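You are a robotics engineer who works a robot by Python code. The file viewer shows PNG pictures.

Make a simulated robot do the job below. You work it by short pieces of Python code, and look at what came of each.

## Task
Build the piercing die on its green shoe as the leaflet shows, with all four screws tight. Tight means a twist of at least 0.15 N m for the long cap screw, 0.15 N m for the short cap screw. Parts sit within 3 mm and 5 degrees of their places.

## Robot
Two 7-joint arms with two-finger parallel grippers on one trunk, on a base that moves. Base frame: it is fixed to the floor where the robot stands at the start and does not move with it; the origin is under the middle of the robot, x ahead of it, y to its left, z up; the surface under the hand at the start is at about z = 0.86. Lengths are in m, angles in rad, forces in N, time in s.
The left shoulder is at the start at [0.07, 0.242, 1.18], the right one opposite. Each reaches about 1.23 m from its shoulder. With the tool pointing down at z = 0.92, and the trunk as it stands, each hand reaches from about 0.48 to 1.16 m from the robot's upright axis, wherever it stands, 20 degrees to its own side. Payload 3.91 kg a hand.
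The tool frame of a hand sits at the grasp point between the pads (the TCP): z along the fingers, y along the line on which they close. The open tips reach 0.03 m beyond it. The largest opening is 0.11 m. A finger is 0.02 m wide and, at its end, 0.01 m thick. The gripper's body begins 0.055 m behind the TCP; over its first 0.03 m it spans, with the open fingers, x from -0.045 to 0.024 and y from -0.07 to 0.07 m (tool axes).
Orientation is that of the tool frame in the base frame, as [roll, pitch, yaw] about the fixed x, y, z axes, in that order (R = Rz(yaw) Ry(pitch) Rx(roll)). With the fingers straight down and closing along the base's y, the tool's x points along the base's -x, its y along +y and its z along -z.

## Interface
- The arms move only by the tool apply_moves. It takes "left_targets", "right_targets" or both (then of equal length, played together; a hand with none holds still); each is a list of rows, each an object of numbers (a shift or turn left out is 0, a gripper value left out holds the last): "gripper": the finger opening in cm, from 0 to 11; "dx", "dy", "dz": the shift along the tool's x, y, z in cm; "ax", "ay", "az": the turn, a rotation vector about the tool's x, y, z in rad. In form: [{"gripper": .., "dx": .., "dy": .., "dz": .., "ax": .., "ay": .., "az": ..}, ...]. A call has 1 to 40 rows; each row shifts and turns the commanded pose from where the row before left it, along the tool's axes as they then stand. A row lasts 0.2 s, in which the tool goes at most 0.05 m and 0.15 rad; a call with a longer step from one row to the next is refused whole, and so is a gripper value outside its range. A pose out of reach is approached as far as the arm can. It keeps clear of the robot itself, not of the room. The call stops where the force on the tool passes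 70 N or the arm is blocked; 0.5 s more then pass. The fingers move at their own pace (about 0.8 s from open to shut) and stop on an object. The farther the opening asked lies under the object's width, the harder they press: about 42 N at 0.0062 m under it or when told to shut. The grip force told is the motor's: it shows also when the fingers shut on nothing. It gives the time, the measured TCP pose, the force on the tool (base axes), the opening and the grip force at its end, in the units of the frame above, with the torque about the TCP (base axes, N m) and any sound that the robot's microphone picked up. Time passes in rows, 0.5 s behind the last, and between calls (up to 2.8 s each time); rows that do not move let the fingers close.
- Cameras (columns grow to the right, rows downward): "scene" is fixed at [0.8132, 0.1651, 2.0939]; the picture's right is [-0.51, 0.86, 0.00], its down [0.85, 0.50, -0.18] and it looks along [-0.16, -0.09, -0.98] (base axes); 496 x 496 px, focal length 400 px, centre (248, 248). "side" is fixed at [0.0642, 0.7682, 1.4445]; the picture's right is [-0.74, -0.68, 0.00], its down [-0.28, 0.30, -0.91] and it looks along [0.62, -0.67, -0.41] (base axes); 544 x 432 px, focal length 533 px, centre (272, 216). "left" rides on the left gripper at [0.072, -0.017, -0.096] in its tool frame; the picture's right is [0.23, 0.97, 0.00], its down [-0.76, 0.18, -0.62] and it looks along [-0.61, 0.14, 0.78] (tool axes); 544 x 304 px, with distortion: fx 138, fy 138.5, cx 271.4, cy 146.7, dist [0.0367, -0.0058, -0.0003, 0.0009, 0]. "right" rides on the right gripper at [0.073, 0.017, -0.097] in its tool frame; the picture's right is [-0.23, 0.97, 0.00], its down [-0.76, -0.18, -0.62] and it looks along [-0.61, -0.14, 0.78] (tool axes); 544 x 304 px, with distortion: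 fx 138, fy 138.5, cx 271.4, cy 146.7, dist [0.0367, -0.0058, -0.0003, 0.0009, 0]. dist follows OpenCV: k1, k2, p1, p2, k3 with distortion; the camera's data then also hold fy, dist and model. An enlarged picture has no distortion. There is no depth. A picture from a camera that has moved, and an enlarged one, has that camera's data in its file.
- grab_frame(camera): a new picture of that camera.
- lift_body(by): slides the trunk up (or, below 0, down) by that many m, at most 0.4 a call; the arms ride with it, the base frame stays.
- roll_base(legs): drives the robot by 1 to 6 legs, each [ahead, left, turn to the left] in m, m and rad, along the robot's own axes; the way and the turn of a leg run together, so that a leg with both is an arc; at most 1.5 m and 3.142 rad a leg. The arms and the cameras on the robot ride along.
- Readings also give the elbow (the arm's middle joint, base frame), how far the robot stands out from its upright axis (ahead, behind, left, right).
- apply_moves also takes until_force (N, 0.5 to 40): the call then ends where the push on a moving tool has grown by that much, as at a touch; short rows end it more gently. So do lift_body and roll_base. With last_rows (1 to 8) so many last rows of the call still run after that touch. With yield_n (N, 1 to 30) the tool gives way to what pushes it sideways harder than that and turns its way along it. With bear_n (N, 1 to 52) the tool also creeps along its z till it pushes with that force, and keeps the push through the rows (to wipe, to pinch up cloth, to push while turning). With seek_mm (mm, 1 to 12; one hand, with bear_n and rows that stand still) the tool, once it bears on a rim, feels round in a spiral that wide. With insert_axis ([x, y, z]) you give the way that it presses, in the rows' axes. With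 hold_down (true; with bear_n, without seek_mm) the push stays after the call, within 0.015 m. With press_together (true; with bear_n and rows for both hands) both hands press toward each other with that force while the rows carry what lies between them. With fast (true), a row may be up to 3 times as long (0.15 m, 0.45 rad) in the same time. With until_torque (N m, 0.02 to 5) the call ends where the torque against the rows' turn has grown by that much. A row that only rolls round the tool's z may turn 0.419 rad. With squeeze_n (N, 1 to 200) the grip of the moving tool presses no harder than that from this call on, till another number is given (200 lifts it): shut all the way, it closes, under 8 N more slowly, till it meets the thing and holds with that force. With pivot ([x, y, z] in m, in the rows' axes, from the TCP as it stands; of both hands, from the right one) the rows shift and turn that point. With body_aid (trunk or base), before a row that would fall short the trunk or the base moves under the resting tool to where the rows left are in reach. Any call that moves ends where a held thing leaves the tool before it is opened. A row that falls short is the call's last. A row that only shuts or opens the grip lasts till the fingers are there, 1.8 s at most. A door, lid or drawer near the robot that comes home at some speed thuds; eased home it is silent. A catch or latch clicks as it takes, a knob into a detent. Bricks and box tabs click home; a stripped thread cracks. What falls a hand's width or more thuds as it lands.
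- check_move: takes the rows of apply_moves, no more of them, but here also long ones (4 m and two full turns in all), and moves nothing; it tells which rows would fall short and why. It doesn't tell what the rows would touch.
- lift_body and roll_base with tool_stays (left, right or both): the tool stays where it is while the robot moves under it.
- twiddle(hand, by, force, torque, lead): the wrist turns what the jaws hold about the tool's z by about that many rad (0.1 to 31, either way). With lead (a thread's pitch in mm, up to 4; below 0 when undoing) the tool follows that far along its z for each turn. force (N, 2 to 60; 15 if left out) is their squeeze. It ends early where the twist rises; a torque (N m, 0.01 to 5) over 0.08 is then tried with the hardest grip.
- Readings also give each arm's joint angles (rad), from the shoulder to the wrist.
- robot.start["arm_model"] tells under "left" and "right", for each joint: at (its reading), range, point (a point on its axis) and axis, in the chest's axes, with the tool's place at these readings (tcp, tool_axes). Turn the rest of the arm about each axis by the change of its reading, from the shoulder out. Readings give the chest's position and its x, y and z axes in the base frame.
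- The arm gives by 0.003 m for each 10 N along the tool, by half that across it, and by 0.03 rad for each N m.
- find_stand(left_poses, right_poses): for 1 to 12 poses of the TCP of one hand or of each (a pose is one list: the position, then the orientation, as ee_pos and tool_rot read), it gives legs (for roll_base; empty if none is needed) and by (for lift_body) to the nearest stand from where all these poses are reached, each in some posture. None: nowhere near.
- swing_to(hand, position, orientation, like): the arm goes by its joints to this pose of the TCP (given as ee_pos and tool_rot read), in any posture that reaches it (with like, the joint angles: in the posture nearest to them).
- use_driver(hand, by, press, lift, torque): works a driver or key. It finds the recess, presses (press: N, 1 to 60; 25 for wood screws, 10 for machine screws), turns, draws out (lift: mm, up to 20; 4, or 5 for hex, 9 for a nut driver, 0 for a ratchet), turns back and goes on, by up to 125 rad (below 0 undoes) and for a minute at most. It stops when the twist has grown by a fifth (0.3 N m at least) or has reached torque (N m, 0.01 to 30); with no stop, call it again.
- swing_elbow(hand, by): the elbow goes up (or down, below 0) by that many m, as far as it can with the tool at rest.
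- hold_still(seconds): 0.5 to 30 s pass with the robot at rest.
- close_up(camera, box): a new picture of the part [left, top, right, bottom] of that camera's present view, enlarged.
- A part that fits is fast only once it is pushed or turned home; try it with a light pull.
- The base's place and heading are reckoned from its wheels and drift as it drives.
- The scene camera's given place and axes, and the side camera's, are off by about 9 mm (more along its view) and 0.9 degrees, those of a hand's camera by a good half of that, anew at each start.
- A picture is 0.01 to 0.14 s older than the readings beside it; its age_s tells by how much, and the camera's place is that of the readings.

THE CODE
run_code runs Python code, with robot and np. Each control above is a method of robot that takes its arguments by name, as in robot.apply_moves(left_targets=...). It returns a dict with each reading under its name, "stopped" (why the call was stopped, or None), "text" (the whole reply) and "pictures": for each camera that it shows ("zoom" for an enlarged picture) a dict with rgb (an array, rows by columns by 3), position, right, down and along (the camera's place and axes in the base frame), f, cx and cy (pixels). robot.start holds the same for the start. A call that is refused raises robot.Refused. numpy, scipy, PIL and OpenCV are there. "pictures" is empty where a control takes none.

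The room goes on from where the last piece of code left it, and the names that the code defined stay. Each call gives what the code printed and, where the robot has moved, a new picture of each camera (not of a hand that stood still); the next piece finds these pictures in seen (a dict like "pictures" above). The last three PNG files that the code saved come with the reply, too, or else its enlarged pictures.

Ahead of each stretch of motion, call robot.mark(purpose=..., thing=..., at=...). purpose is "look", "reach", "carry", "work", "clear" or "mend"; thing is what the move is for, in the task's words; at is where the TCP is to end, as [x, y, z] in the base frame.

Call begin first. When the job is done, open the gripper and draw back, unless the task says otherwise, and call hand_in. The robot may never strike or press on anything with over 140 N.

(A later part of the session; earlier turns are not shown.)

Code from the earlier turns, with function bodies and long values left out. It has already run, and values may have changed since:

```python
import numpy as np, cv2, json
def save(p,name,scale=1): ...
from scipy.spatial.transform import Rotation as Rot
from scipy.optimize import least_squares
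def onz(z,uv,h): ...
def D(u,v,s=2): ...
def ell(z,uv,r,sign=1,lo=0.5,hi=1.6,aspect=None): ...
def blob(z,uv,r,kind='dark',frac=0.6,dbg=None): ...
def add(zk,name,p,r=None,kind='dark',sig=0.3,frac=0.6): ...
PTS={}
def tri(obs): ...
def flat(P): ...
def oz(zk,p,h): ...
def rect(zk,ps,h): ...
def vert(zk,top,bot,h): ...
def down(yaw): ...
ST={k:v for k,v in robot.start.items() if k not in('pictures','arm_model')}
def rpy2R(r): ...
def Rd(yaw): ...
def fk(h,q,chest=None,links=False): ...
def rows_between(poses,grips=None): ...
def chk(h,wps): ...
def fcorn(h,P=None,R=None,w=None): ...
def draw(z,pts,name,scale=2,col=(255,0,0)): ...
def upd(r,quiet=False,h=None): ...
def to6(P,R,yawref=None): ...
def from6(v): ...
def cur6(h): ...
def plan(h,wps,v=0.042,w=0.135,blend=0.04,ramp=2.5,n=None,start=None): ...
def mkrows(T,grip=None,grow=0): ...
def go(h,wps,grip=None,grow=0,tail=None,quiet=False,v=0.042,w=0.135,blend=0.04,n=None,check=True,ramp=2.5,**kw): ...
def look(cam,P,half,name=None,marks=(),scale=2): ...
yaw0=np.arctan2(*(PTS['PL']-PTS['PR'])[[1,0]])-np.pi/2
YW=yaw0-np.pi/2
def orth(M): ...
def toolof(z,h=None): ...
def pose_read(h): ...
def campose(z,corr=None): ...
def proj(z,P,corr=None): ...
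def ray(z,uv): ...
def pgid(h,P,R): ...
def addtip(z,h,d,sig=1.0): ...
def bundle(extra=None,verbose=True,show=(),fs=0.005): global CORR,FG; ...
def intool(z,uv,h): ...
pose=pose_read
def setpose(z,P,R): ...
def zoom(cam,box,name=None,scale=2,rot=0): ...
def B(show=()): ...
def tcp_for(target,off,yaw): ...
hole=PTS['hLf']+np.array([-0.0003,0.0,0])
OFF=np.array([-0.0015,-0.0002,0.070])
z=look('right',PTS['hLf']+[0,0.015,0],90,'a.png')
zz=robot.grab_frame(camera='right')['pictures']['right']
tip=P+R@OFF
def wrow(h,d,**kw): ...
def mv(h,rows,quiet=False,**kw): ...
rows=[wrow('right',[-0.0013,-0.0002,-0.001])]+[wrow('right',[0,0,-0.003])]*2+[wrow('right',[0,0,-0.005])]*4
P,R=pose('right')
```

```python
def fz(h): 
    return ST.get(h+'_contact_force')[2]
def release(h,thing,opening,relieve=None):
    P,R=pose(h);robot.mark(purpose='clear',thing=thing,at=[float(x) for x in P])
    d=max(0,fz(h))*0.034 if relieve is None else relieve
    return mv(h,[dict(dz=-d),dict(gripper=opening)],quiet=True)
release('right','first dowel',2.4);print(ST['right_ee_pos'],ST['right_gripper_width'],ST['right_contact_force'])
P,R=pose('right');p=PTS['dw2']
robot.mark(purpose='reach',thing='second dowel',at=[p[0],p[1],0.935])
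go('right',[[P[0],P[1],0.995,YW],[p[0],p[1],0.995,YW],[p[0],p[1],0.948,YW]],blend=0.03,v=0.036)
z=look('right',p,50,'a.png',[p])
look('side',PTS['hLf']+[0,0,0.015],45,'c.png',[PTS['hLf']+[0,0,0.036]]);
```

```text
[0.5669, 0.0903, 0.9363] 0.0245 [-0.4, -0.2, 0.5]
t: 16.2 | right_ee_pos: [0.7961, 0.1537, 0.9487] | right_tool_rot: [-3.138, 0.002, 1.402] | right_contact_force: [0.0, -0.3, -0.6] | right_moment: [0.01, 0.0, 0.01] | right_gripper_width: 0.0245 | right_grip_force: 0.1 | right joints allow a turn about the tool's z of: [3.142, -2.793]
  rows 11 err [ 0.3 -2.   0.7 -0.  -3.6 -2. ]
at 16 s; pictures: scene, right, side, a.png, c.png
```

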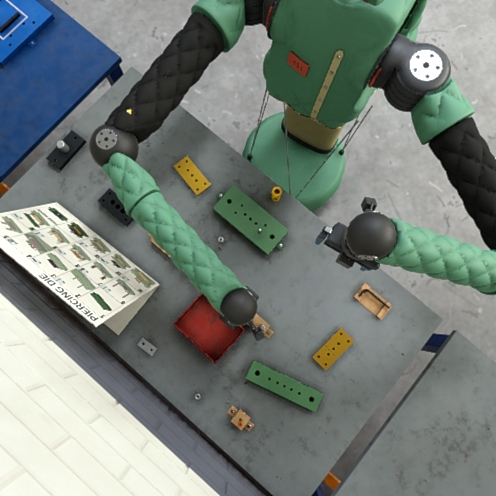

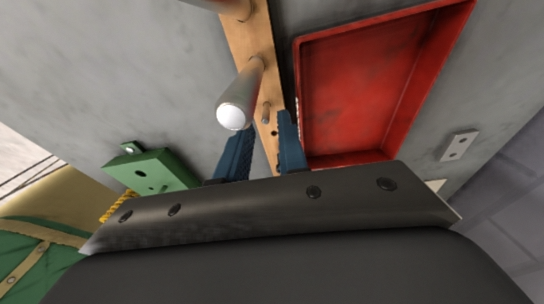

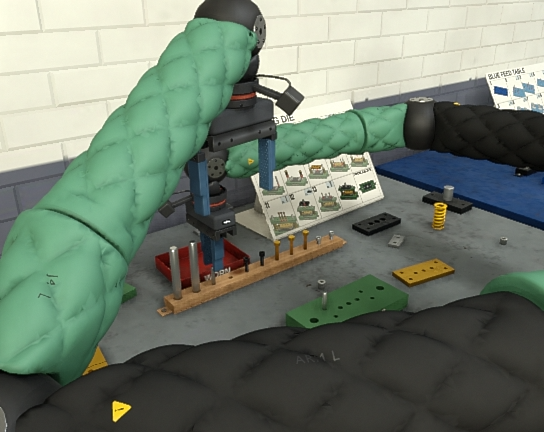

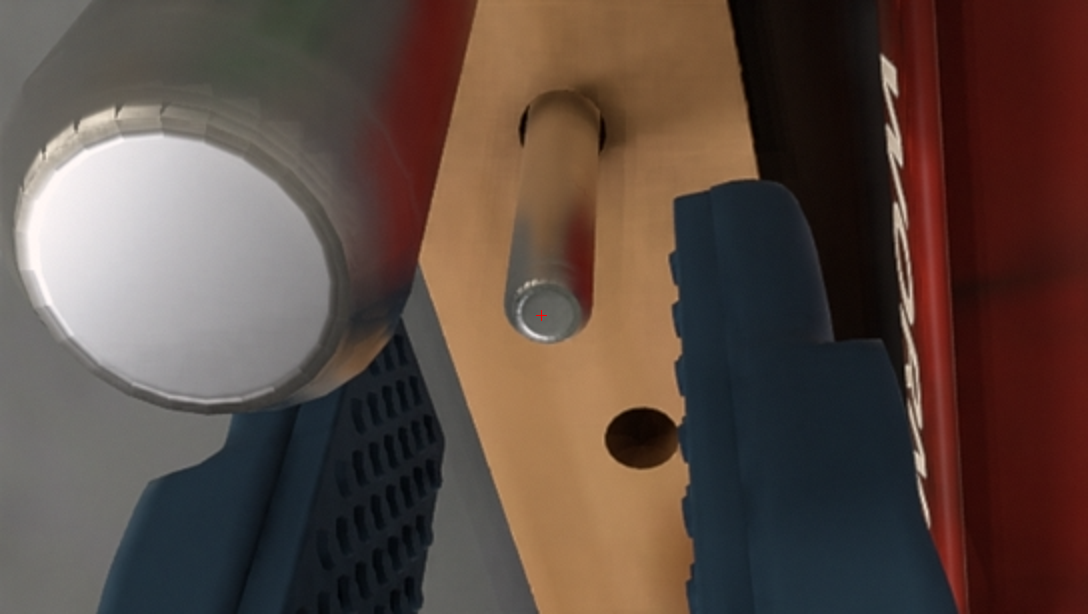

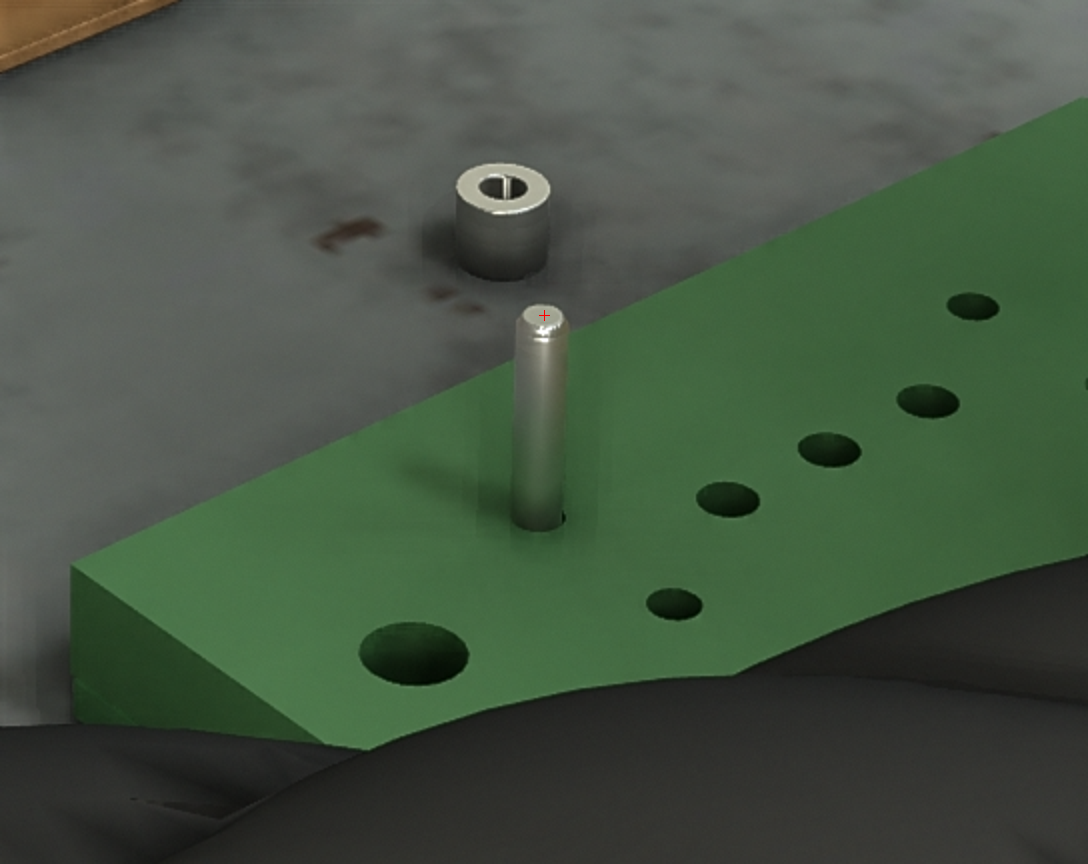

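```python
p=onz(z,D(547,314),PTS['dw2'][2]);print(p-PTS['dw2'])
go('right',[[p[0],p[1]-0.0003,0.9358,YW]],v=0.008,tail=[{},dict(gripper=0)])
P,R=pose('right');e=R.T@(p-P);print('top in tool',e)
OFF=np.array([e[0],0,e[2]+0.0558])
assert 0.005<ST['right_gripper_width']<0.009
hole=PTS['hRn']+[-0.0003,0,0];t=tcp_for(hole,OFF,YW)
robot.mark(purpose='carry',thing='second dowel',at=[t[0],t[1],t[2]-0.02])
go('right',[[P[0],P[1],1.015,YW],[t[0],t[1],1.015,YW],[t[0],t[1],t[2]+0.008,YW]],blend=0.03,v=0.036,tail=[{}])
P,R=pose('right');tip=P+R@OFF;print('tip-hole',tip-hole)
za=look('right',tip,70,'a.png',[tip]+[PTS[k] for k in ['hRf','hRn','c3','c1','c2']])
zc=look('side',tip,45,'c.png',[tip]+[PTS[k] for k in ['hRf','hRn','c3','c1','c2']])
```

```text
[0.0005 0.     0.    ]
t: 17.3 | right_ee_pos: [0.7962, 0.156, 0.9356] | right_tool_rot: [3.14, -0.005, 1.402] | right_contact_force: [-0.1, 0.0, -0.2] | right_mean force: [0.37, 0.12, -0.08] | right_moment: [0.03, 0.0, 0.0] | right_gripper_width: 0.0066 | right_grip_force: 42.4 | right joints allow a turn about the tool's z of: [3.142, -2.793]
  rows 4 err [-0.1  0.6 -0.2 -0.   1.6  5. ]
top in tool [-0.0004  0.0001  0.0162]
t: 21.4 | right_ee_pos: [0.521, 0.0001, 0.9669] | right_tool_rot: [3.134, 0.006, 1.402] | right_contact_force: [-0.3, 0.0, 0.6] | right_moment: [0.0, 0.0, 0.01] | right_gripper_width: 0.0066 | right_grip_force: 41.9 | right joints allow a turn about the tool's z of: [2.618, -3.316]
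  rows 15 err [ 0.1  1.1 -0.5 -0.   7.6 -6. ]
tip-hole [0.0006 0.0006 0.0075]
at 21 s; pictures: scene, right, side, a.png, c.png
```

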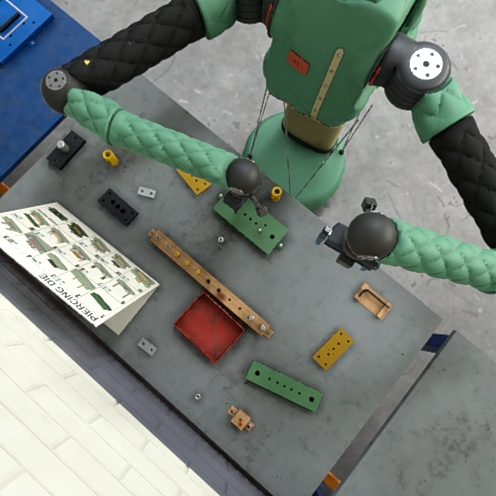

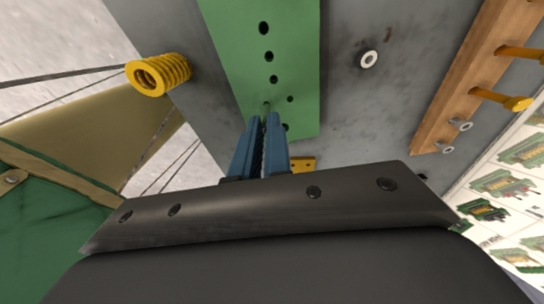

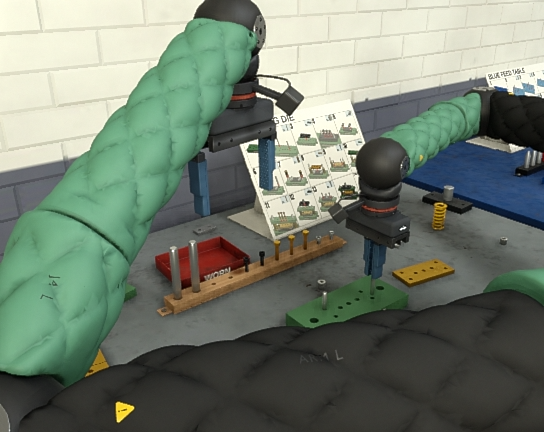

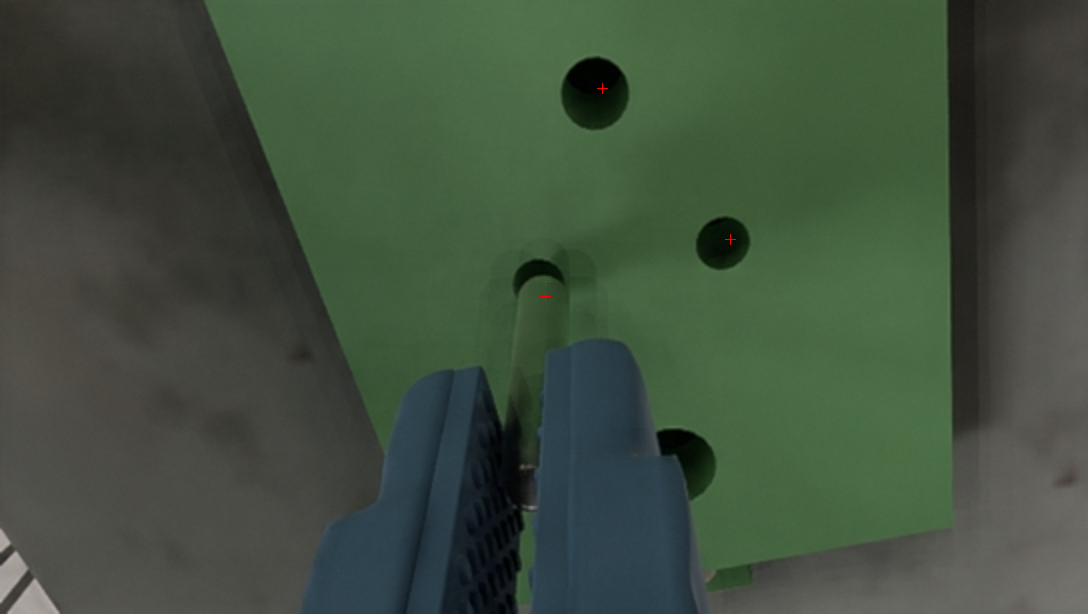

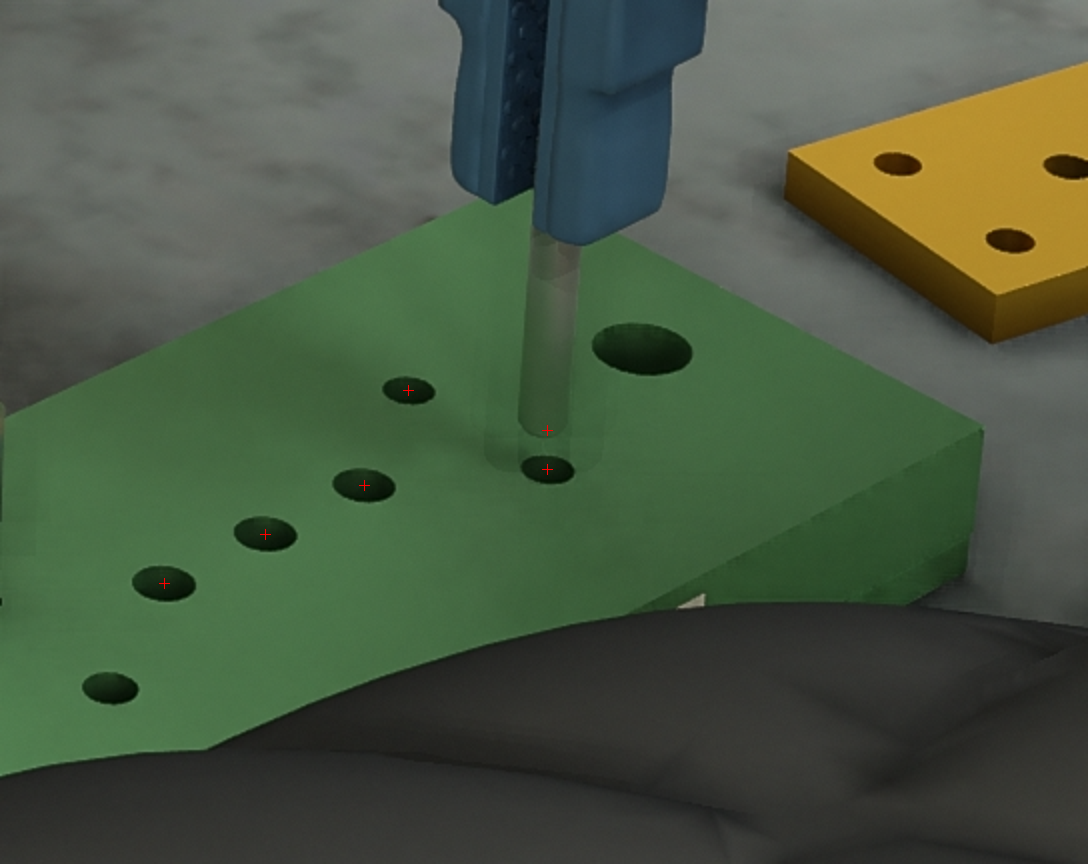

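```python
def worldoff(z,names,rad,zs=None):
    """how far the hand camera sees known holes from where the model has them (world xy)"""
    E=[]
    for nm,r in zip(names,rad):
        Pn=PTS[nm];u=proj(z,Pn);rp=r*z['f']/np.linalg.norm(Pn-z['position'])*1.05
        c,ax,an=blob(z,u,rp);E.append(onz(z,c,Pn[2])-Pn)
    print('seen-model',np.round(np.array(E)[:,:2]*1000,2).tolist());return np.mean(E,0)
d=worldoff(za,['c1','hRf'],[0.005,0.0043])
hole=PTS['hRn']+d;OFF[1]=-0.0003;P,R=pose('right');e=hole-(P+R@OFF);print(e)
rows=[wrow('right',[e[0],e[1],-0.002])]+[wrow('right',[0,0,-0.003])]*2+[wrow('right',[0,0,-0.005])]*5
r=mv('right',rows,until_force=15)
P,R=pose('right');print('tip-hole',P+R@OFF-hole)
```

```text
seen-model [[-1.24, -0.22], [-1.36, -0.09]]
[-0.0013 -0.0008 -0.0075]
t: 23.3 | right_ee_pos: [0.5205, 0.0003, 0.9417] | right_tool_rot: [3.129, 0.009, 1.4] | right_contact_force: [0.9, -2.5, 13.9] | right_moment: [-0.19, 0.0, 0.0] | right_gripper_width: 0.0066 | right_grip_force: 41.8 | right joints allow a turn about the tool's z of: [2.793, -3.316]
tip-hole [ 0.0011  0.0008 -0.0177]
at 23 s; pictures: scene, right, side
```

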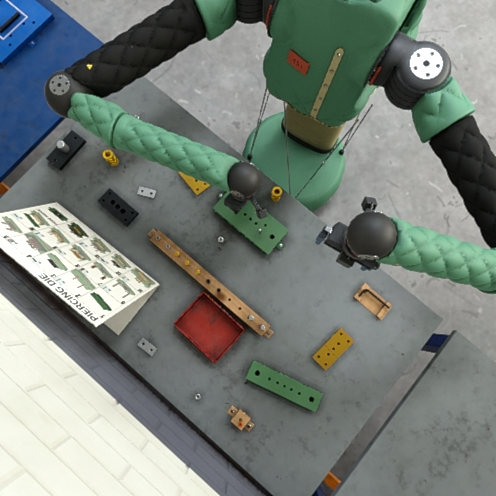

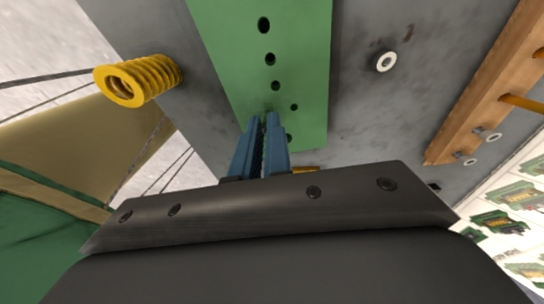

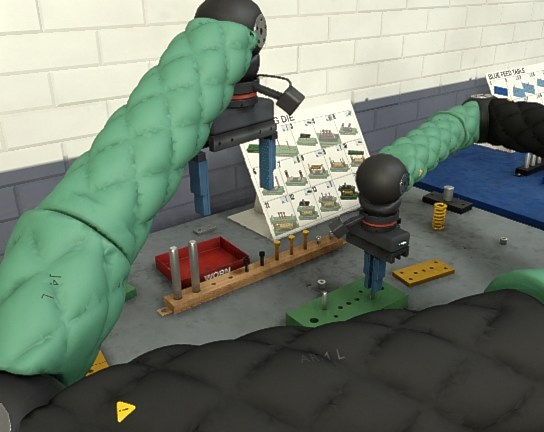

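```python
robot.mark(purpose='work',thing='second dowel',at=[0.5205,0.0,0.94])
r=mv('right',[dict(dz=0.15,ax=0.004,ay=0.003),dict(dz=0.1,ax=0.003,ay=0.002)],pivot=[0,0,0.055])
P,R=pose('right');print('tip-hole',P+R@OFF-hole,cur6('right'))
```

```text
t: 23.9 | right_ee_pos: [0.521, -0.0001, 0.9416] | right_tool_rot: [-3.141, 0.001, 1.401] | right_contact_force: [1.3, -1.4, 20.4] | right_moment: [-0.12, -0.05, 0.01] | right_gripper_width: 0.0066 | right_grip_force: 41.5 | right joints allow a turn about the tool's z of: [2.793, -3.316]
tip-hole [ 0.0008  0.0011 -0.0178] [ 0.521  -0.0001  0.9416 -1.7406 -0.0006 -0.001 ]
at 24 s; pictures: scene, side
```

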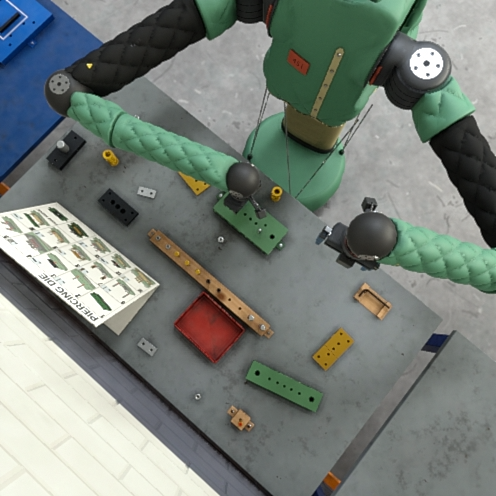

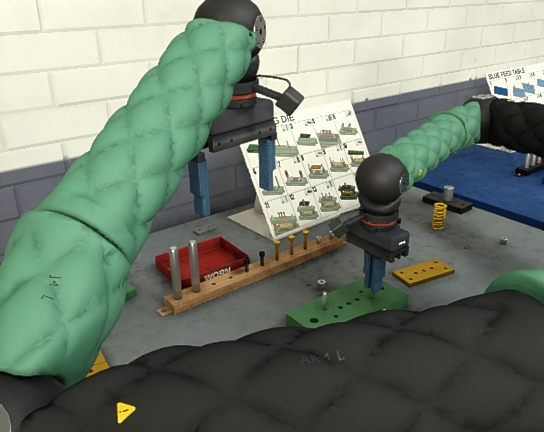

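```python
release('right','second dowel',3.5);print(ST['right_ee_pos'],ST['right_gripper_width'],ST['right_contact_force'])
zc=look('side',PTS['hRn']+[0,0,0.02],45,'c.png',[PTS['hRn']+[0,0,0.036],PTS['hRn']]+list(fcorn('right').values()))
za=look('right',PTS['hRn']+[0,0,0.02],60,'a.png',[PTS['hRn']+[0,0,0.036],PTS['hRn']])
```

```text
[0.5203, 0.0005, 0.9406] 0.0356 [-0.2, 0.6, -0.8]
at 25 s; pictures: scene, right, side, c.png, a.png
```

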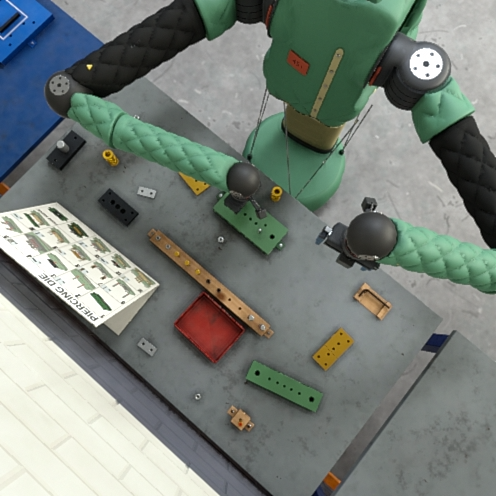

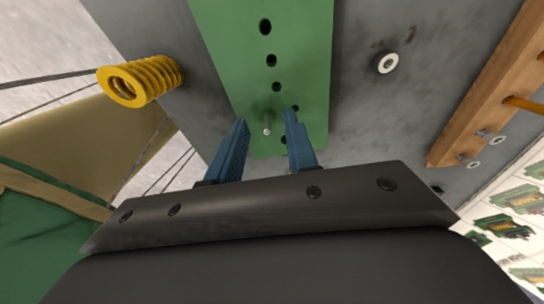

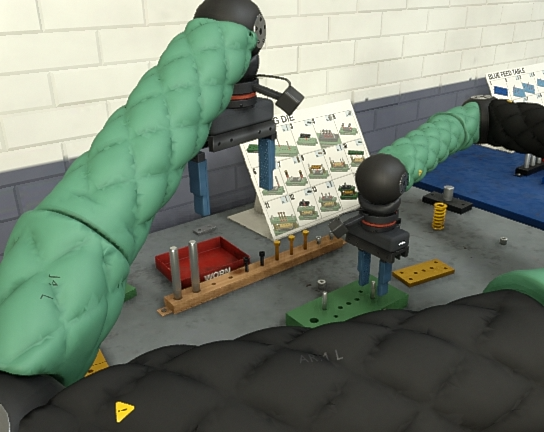

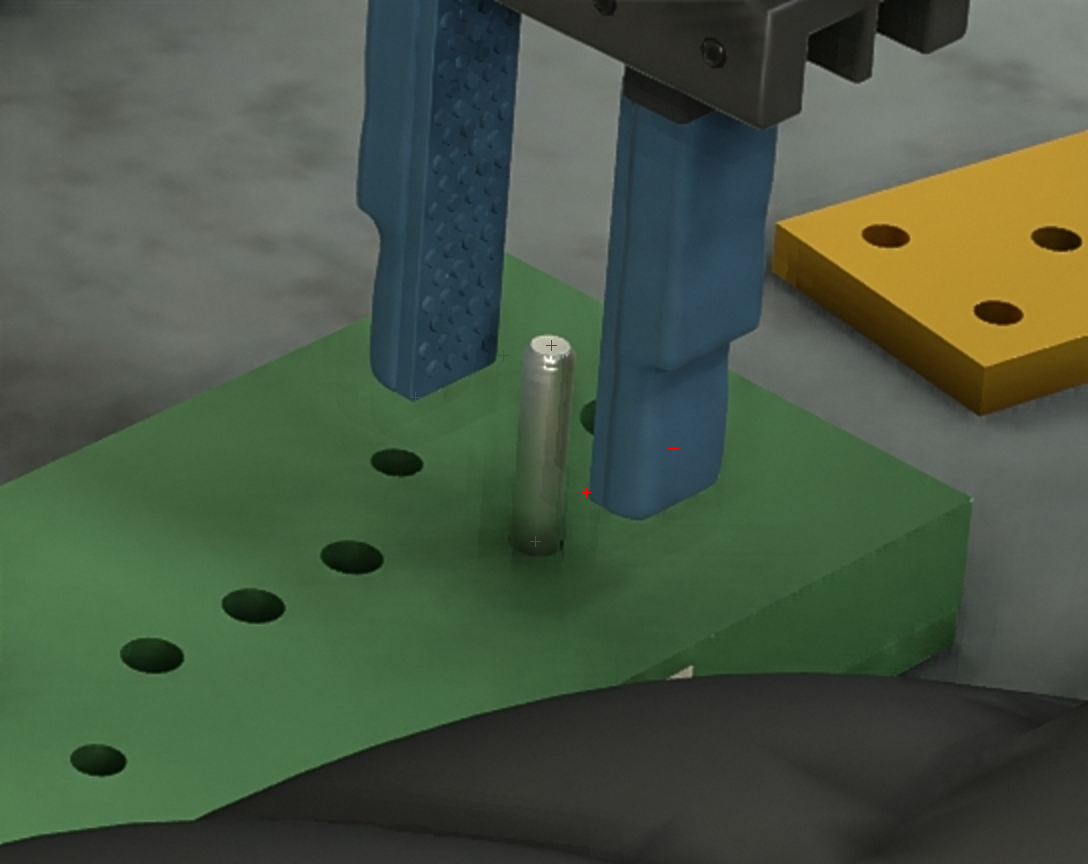

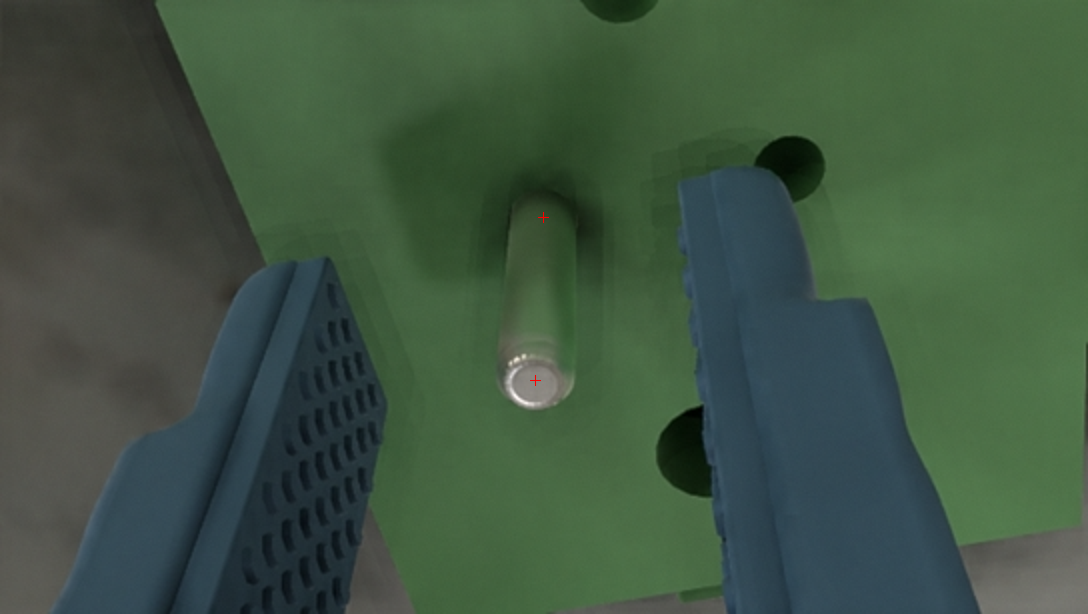

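```python
_cur6=cur6
def start6(h):
    s=_cur6(h);s[4:]=np.where(np.abs(s[4:])>0.005,s[4:]*0.5,0) if np.abs(s[4:]).max()<0.03 else s[4:];return s
def go(h,wps,grip=None,grow=0,tail=None,quiet=False,v=0.04,w=0.135,blend=0.04,n=None,check=True,ramp=2.5,**kw):
    T=plan(h,wps,v,w,blend,n=n,ramp=ramp,start=start6(h));rows=mkrows(T,grip,grow)+(tail or [])
    assert len(rows)<=40,len(rows)
    if check and len(rows)>5:
        c=robot.check_move(**{h+'_targets':rows})['text']
        if 'every row is in reach' not in c: raise Exception(c)
    r=upd(robot.apply_moves(**{h+'_targets':rows},**kw),quiet,h)
    if not quiet: print('  rows',len(rows),'err',np.round((cur6(h)-T[-1])*1000,1))
    return r
def partpose(pre,names=('Rn','Rf','Ln','Lf')):
    Q={n:PTS[pre+n] for n in names};c=np.mean(list(Q.values()),0);d=Q['Ln']+Q['Lf']-Q['Rn']-Q['Rf']
    return c,np.arctan2(d[1],d[0])-np.pi/2
kc,ky=partpose('k');sc,sy=partpose('h');print(kc,ky,sc,sy,yaw0)
P,R=pose('right')
robot.mark(purpose='reach',thing='die plate',at=[kc[0],kc[1],0.8925])
go('right',[[P[0],P[1],0.995,YW],[kc[0],kc[1],0.995,ky-np.pi/2],[kc[0],kc[1],0.925,ky-np.pi/2]],blend=0.035,grip=7.4,grow=3,tail=[{}])
za=look('right',kc+[0,0.02,0],110,'a.png',[PTS['k'+k] for k in ['Rn','Rf','Ln','Lf','1','2','3']])
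```

```text
[ 0.7197 -0.3341  0.8736] -0.17422672629913927 [0.5438 0.0433 0.8875] -0.16812136356324947 -0.168781491434582
t: 29.0 | right_ee_pos: [0.7193, -0.3348, 0.9213] | right_tool_rot: [-3.139, -0.002, 1.394] | right_contact_force: [0.0, 0.8, 0.0] | right_moment: [0.01, -0.02, 0.01] | right_gripper_width: 0.0744 | right_grip_force: 0.1 | right joints allow a turn about the tool's z of: [3.491, -2.443]
  rows 15 err [-0.4 -0.7 -3.7 -2.6 -2.6  2. ]
at 29 s; pictures: scene, right, side, a.png
```

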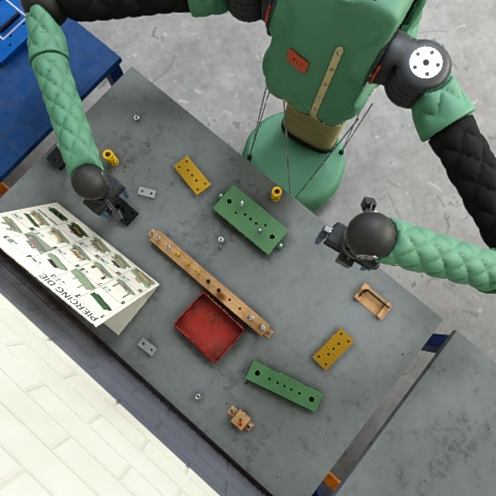

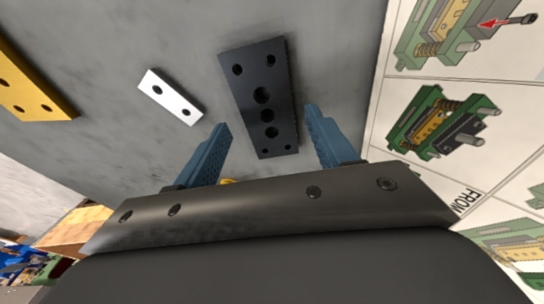

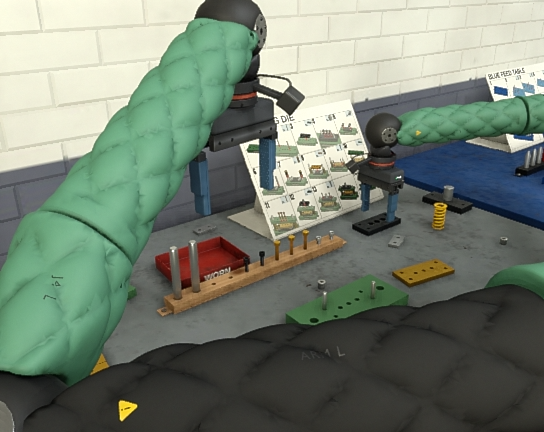

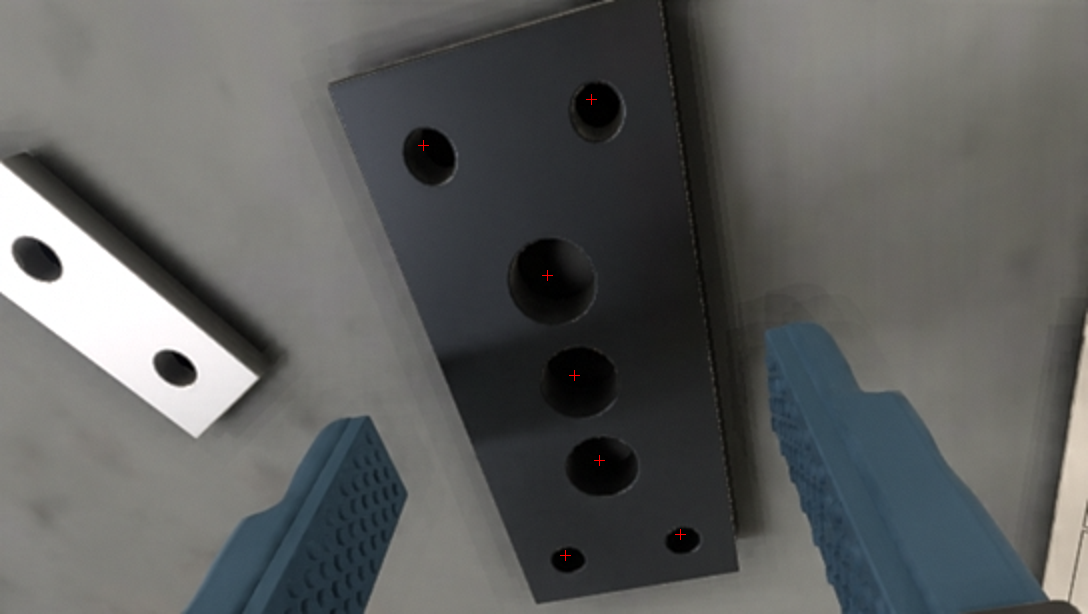

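```python
LOC={'Rn':(-.015,-.048),'Rf':(.015,-.048),'Ln':(-.015,.048),'Lf':(.015,.048),'1':(0,-.022),'2':(0,0),'3':(0,.022),'PR':(0,-.087),'PL':(0,.087),'SR':(0,-.048),'SL':(0,.048),'a':(0,-.015),'b':(0,.015)}
def Rz(a): return Rot.from_rotvec([0,0,a]).as_matrix()
def ppt(c,yaw,k,dz=0): return np.array(c)+Rz(yaw)@np.array([*(LOC[k] if isinstance(k,str) else k),dz])
def fitpart(obs,c0,yaw0_,sz=0.002,verbose=True):
    """obs: list of (z, key, uv[, dz]); returns centre of the top face and yaw"""
    def f(x):
        r=[(proj(o[0],ppt(x[:3],x[3],o[1],o[3] if len(o)>3 else 0))-o[2])/0.5 for o in obs]
        return np.r_[np.concatenate(r),(x[2]-c0[2])/sz,(x[3]-yaw0_)/0.2]
    s=least_squares(f,np.r_[c0,yaw0_],x_scale=0.001)
    if verbose: print('fit',s.x,'d mm',np.round((s.x[:3]-c0)*1000,2),'dyaw',round(s.x[3]-yaw0_,4),'res',np.round(np.abs(s.fun[:-2]).reshape(-1,2).max(1)*.5,1))
    return s.x[:3],s.x[3]
obs=[(za,k,D(*p)) for k,p in {'Ln':(430,156),'Lf':(597,111),'3':(552,281),'2':(580,382),'1':(602,466),'Rn':(568,559),'Rf':(683,540)}.items()]
kc2,ky2=fitpart(obs,kc,ky)
for k,p,r in [('Ln',(430,156),30),('Lf',(597,111),31),('3',(552,281),44)]:
    a=onz(za,D(p[0]-r,p[1]),kc2[2]);b=onz(za,D(p[0]+r,p[1]),kc2[2])
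print('width',np.linalg.norm(onz(za,D(329,85),kc2[2])-onz(za,D(657,-10),kc2[2])),np.linalg.norm(onz(za,D(536,603),kc2[2])-onz(za,D(738,571),kc2[2])))
print('holes',[np.linalg.norm(onz(za,D(*a),kc2[2])-onz(za,D(*b),kc2[2])) for a,b in [((403,156),(458,156)),((569,111),(625,111)),((508,281),(597,281)),((551,559),(585,559)),((666,540),(700,540))]])
```

```text
fit [ 0.7197 -0.3361  0.8729 -0.1757] d mm [-0.02 -1.98 -0.72] dyaw -0.0015 res [0.3 0.2 0.4 0.2 0.2 0.2 0.3]
width 0.055265249054752115 0.05530337877120267
holes [np.float64(0.009675153847740037), np.float64(0.009477281330313087), np.float64(0.017381373393577326), np.float64(0.00885439475094292), np.float64(0.008631501129835335)]
at 29 s; pictures: none, as the robot has not moved
```

```python
go('right',[[kc2[0],kc2[1],kc2[2]+0.0195,ky2-np.pi/2]],v=0.012,tail=[{},dict(gripper=0)])
P,R=pose('right')
za=look('right',kc2+[0,0.025,0],120,'a.png',[ppt(kc2,ky2,k) for k in ['Rn','Rf','Ln','Lf','1','2','3']])
print(R.T@(kc2-P))
```

```text
t: 31.2 | right_ee_pos: [0.7205, -0.335, 0.8932] | right_tool_rot: [-3.137, -0.004, 1.394] | right_contact_force: [0.4, 0.5, 1.2] | right_mean force: [0.2, 0.32, 1.15] | right_moment: [0.35, 0.22, -0.08] | right_gripper_width: 0.056 | right_grip_force: 42.3 | right joints allow a turn about the tool's z of: [3.491, -2.443]
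  rows 6 err [ 0.8  1.1  0.8 -1.1 -4.6  4. ]
[-0.0013 -0.0005  0.0203]
at 31 s; pictures: scene, right, side, a.png
```

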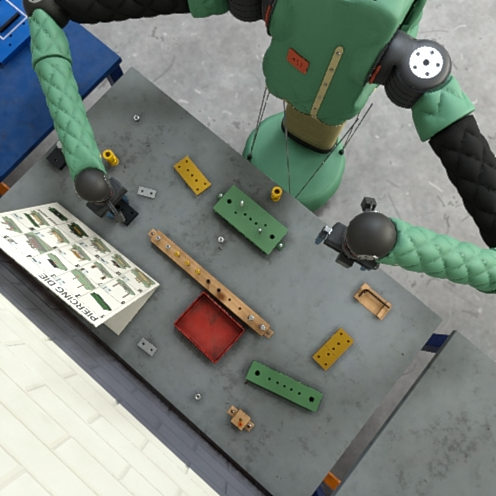

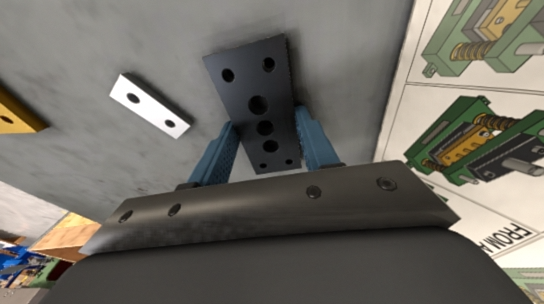

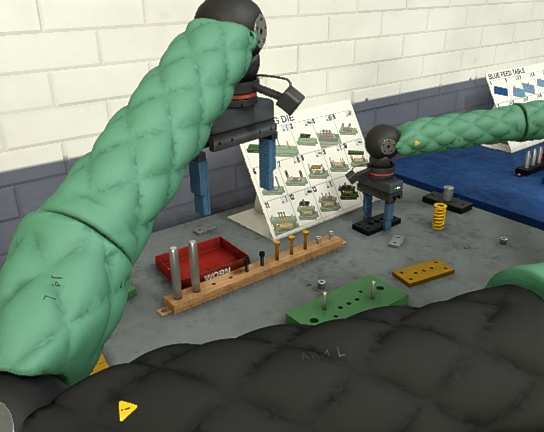

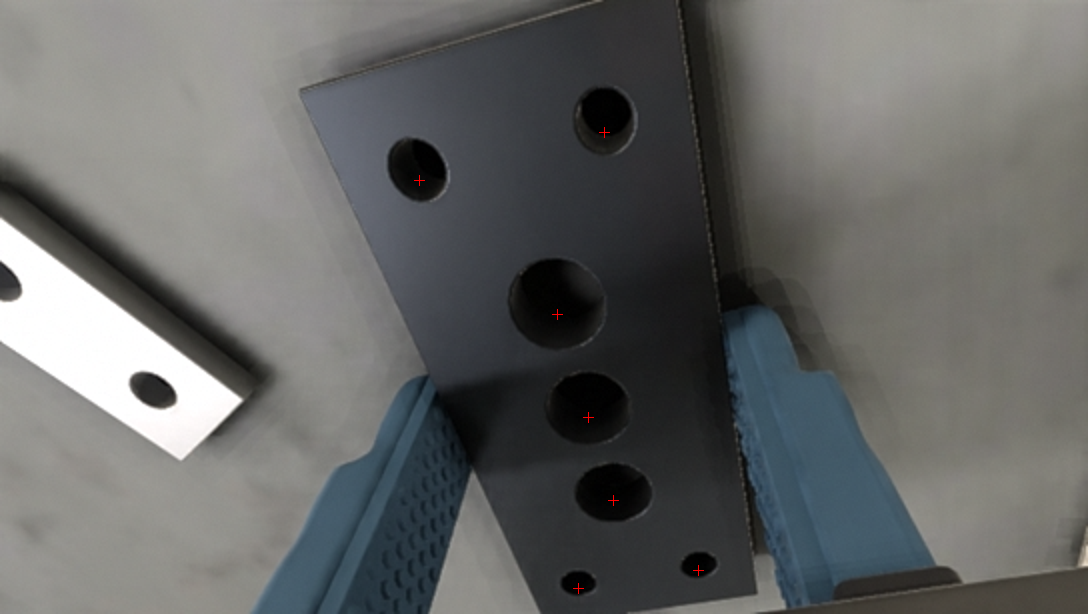

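```python
def fit_in_tool(z,pts,c0,tilt_sd=0.02,verbose=True,Rp0=None):
    """pose of a held part in the tool frame; pts: {key: displayed uv}"""
    P,R=toolof(z);Rp0=Rd(-np.pi/2).T if Rp0 is None else Rp0
    L=np.array([[*(LOC[k] if isinstance(k,str) else k[:2]),0 if isinstance(k,str) or len(k)<3 else k[2]] for k in pts]);U=np.array([D(*p) for p in pts.values()])
    def f(x):
        Q=x[:3]+L@(Rot.from_rotvec(x[3:]).as_matrix()@Rp0).T
        return np.r_[((proj(z,P+Q@R.T)-U)/0.4).ravel(),x[3:]/tilt_sd,(x[:3]-c0)/0.003]
    s=least_squares(f,np.r_[c0,0,0,0],x_scale=0.001)
    if verbose: print('in tool',np.round(s.x*1000,2),'res',np.round(np.abs(s.fun[:-6]).reshape(-1,2).max(1)*.4,1))
    return s.x[:3],Rot.from_rotvec(s.x[3:]).as_matrix()@Rp0
KP={'Ln':(418,169),'Lf':(605,120),'3':(557,303),'2':(588,407),'1':(613,491),'Rn':(578,583),'Rf':(699,565)}
ct,Rt=fit_in_tool(za,KP,[0,0,0.02]);za_box=(za['cx'],za['cy'],za['f'])
sc=sc+[-0.0004,0,0];t=tcp_for([sc[0],sc[1],0.8875+0.036+0.006+0.014],ct,YW)
robot.mark(purpose='carry',thing='die plate',at=[t[0],t[1],0.922])
go('right',[[P[0],P[1],0.995,ky2-np.pi/2],[t[0],t[1],0.995,YW],[t[0],t[1],t[2],YW]],blend=0.035,v=0.034,tail=[{}])
P,R=pose('right')
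HK=lambda: [pose('right')[0]+pose('right')[1]@(ct+Rt@np.array([*LOC[k],0])) for k in ['Rn','Rf','Ln','Lf','1','2','3']]
DT=[PTS['hLf']+[0,0,0.036],PTS['hRn']+[0,0,0.036]]
za=look('right',P+R@[0.035,0,0.03],130,'a.png',HK()+[PTS['PL']]+DT)
zc=look('side',sc+[0,0,0.03],60,'c.png',HK()+DT)
zb=look('left',sc+[0,0,0.03],70,'b.png',HK()+DT)
```

```text
in tool [  0.23  -0.26  21.31  -2.42 -11.65  -1.16] res [0.5 0.4 0.4 0.4 0.6 0.2 0.5]
t: 33.2 | right_ee_pos: [0.6812, -0.251, 0.9987] | right_tool_rot: [3.14, -0.003, 1.395] | right_contact_force: [0.2, 0.3, 0.1] | right_moment: [0.0, 0.01, 0.0] | right_gripper_width: 0.0001 | right_grip_force: 32.6 | right joints allow a turn about the tool's z of: [3.316, -2.618] | heard: thud | stopped in row 8 (right hand): the held thing left the tool; the commanded pose is now the measured one
  rows 19 err [ 137.5 -294.1   33.9   -7.     1.6    3. ]
at 33 s; pictures: scene, right, side, a.png, c.png, b.png
```

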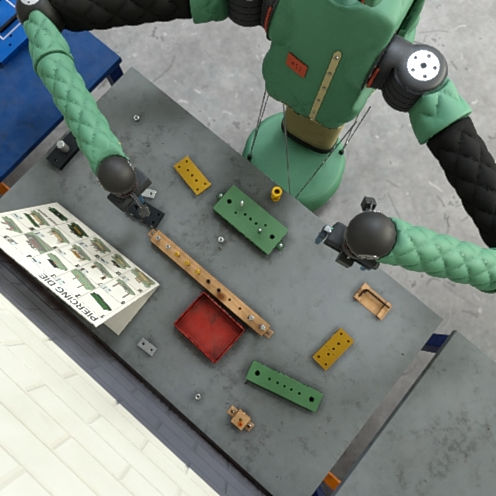

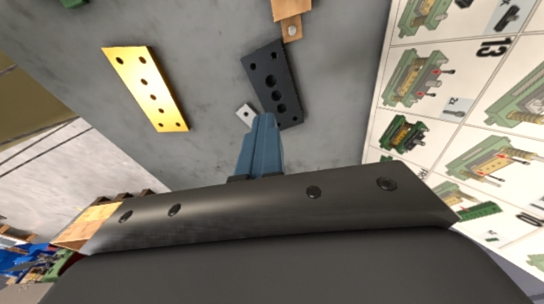

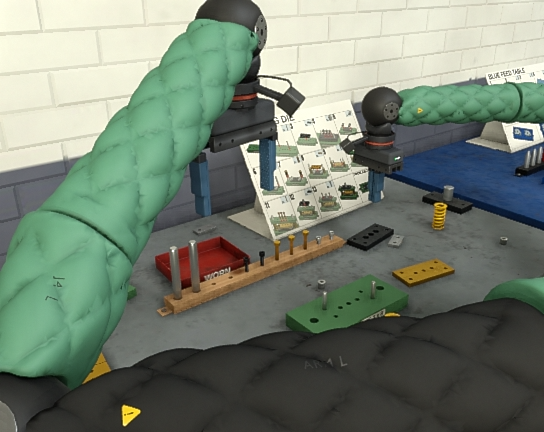

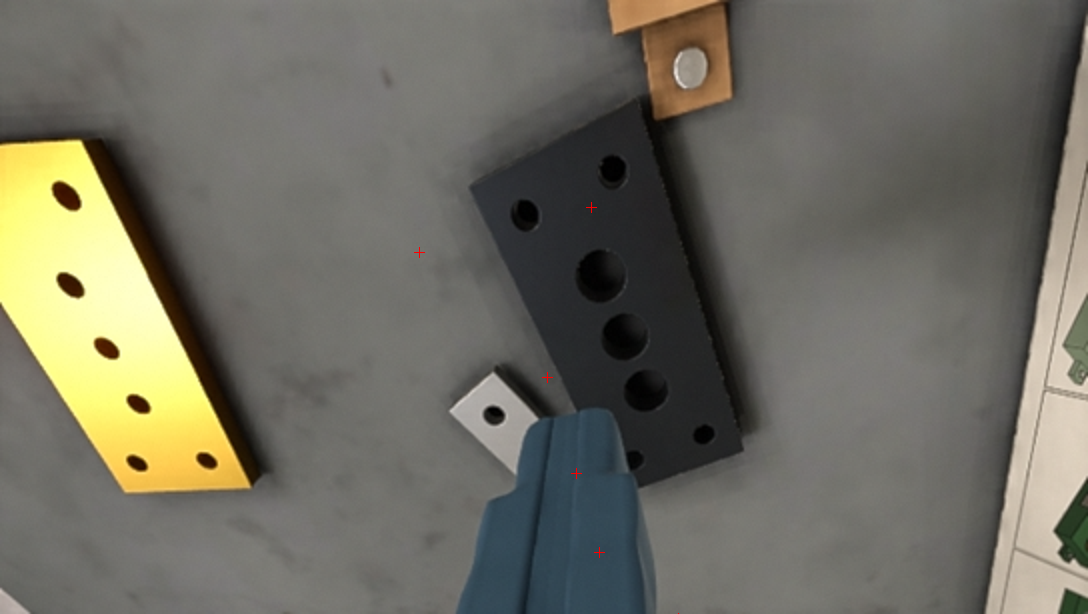

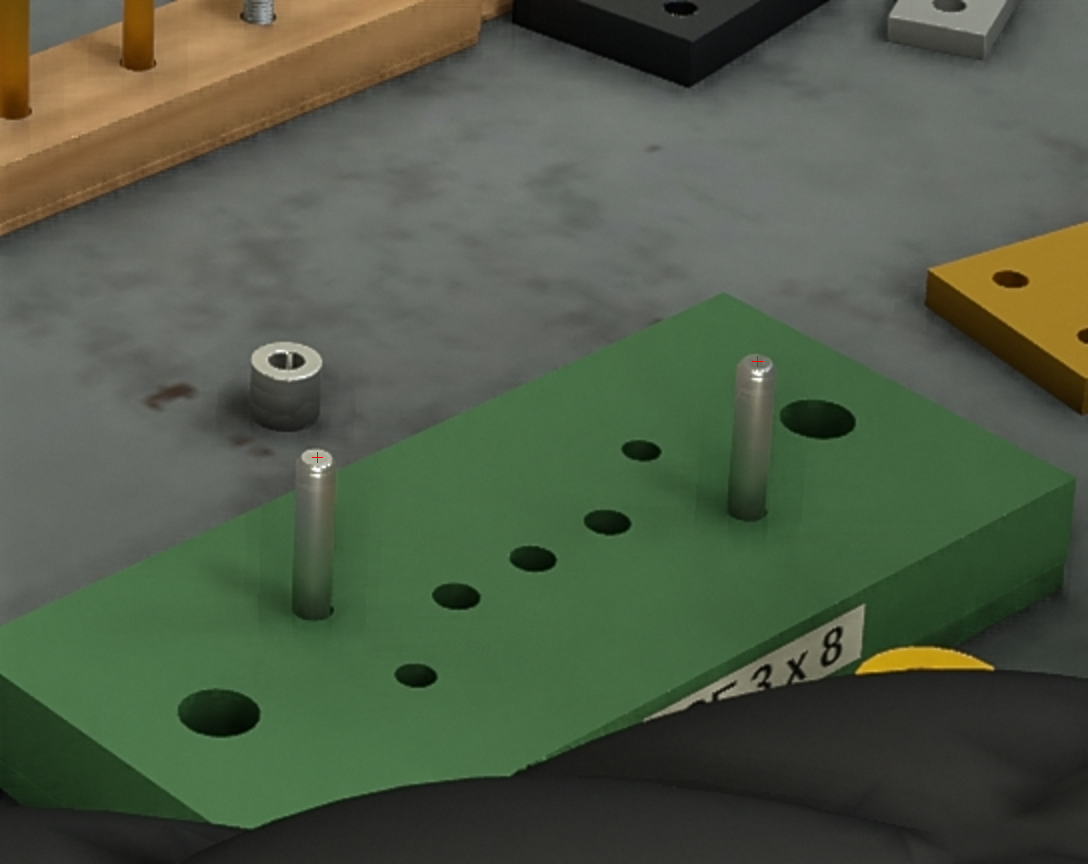

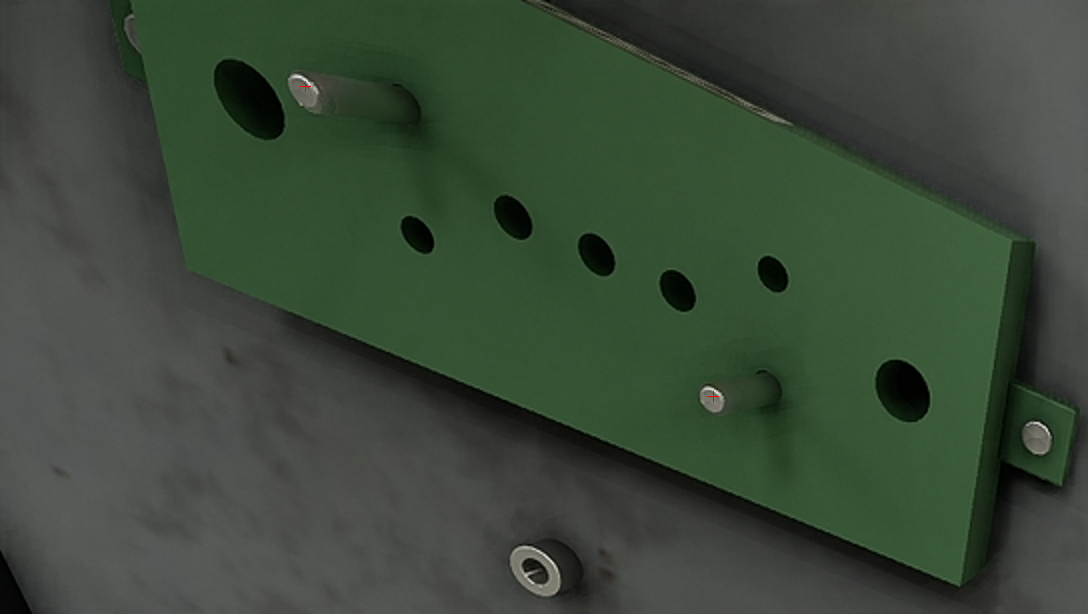

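```python
obs=[(za,k,D(*p)) for k,p in {'Ln':(525,215),'Lf':(612,171),'3':(601,275),'2':(625,336),'1':(646,390),'Rf':(704,434)}.items()]
kc2,ky2=fitpart(obs,np.array([0.70,-0.27,0.8735]),0)
print('spacer',onz(za,D(494,414),0.8675),PTS['gA1'],PTS['gA2'])
for p in [(497,372),(449,410)]: print(Rz(ky2).T@(onz(za,D(*p),0.8675)-kc2))
zz=look('side',kc2,45,'c.png',[PTS['gA1'],PTS['gA2']]+[ppt(kc2,ky2,k) for k in ['Rn','Rf','Ln','Lf']])
zs=look('scene',kc2,45,'b.png',[PTS['gA1'],PTS['gA2']]+[ppt(kc2,ky2,k) for k in ['Rn','Rf','Ln','Lf']])
print(ST['text'])
```

```text
fit [ 0.6908 -0.2615  0.8733 -0.0003] d mm [-9.21  8.48 -0.19] dyaw -0.0003 res [0.2 0.2 0.3 0.2 0.1 0.3]
spacer [ 0.6305 -0.2717  0.8675] [ 0.6374 -0.299   0.8675] [ 0.6292 -0.2703  0.8674]
[-0.0506  0.0046 -0.0058]
[-0.076  -0.0017 -0.0058]
t: 33.2
left_ee_pos: [0.5674, 0.2957, 1.198]
left_tool_rot: [3.141, -0.002, -3.14]
left_contact_force: [0.3, -1.2, -0.1]
left_moment: [0.04, 0.03, -0.01]
left_gripper_width: 0.11
left_grip_force: 0.2
left_joint angles: [1.499, 1.061, -0.979, 2.203, 1.868, -2.011, 1.196]
left_elbow: [0.3622, 0.6991, 1.166]
right_ee_pos: [0.6812, -0.251, 0.9987]
right_tool_rot: [3.14, -0.003, 1.395]
right_contact_force: [0.2, 0.3, 0.1]
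right_moment: [0.0, 0.01, 0.0]
right_gripper_width: 0.0001
right_grip_force: 32.6
right_joint angles: [1.555, 0.983, -1.503, 2.059, -1.56, 1.618, -0.318]
right_elbow: [0.3993, -0.6698, 1.1655]
right joints allow a turn about the tool's z of: [3.316, -2.618]
trunk travel left (down, up): [-0.615, 0.325]
robot x, y, heading: [-0.0016, 0.0006, -0.005]
stands out: [0.739, 0.27, 0.792, 0.755]
chest position: [0.0092, 0.0004, 1.1683]
chest axes: [[1.0, 0.0006, -0.0082], [-0.0006, 1.0, 0.0007], [0.0082, -0.0006, 1.0]]
heard: thud
stopped in row 8 (right hand): the held thing left the tool; the commanded pose is now the measured one
at 33 s; pictures: c.png, b.png
```

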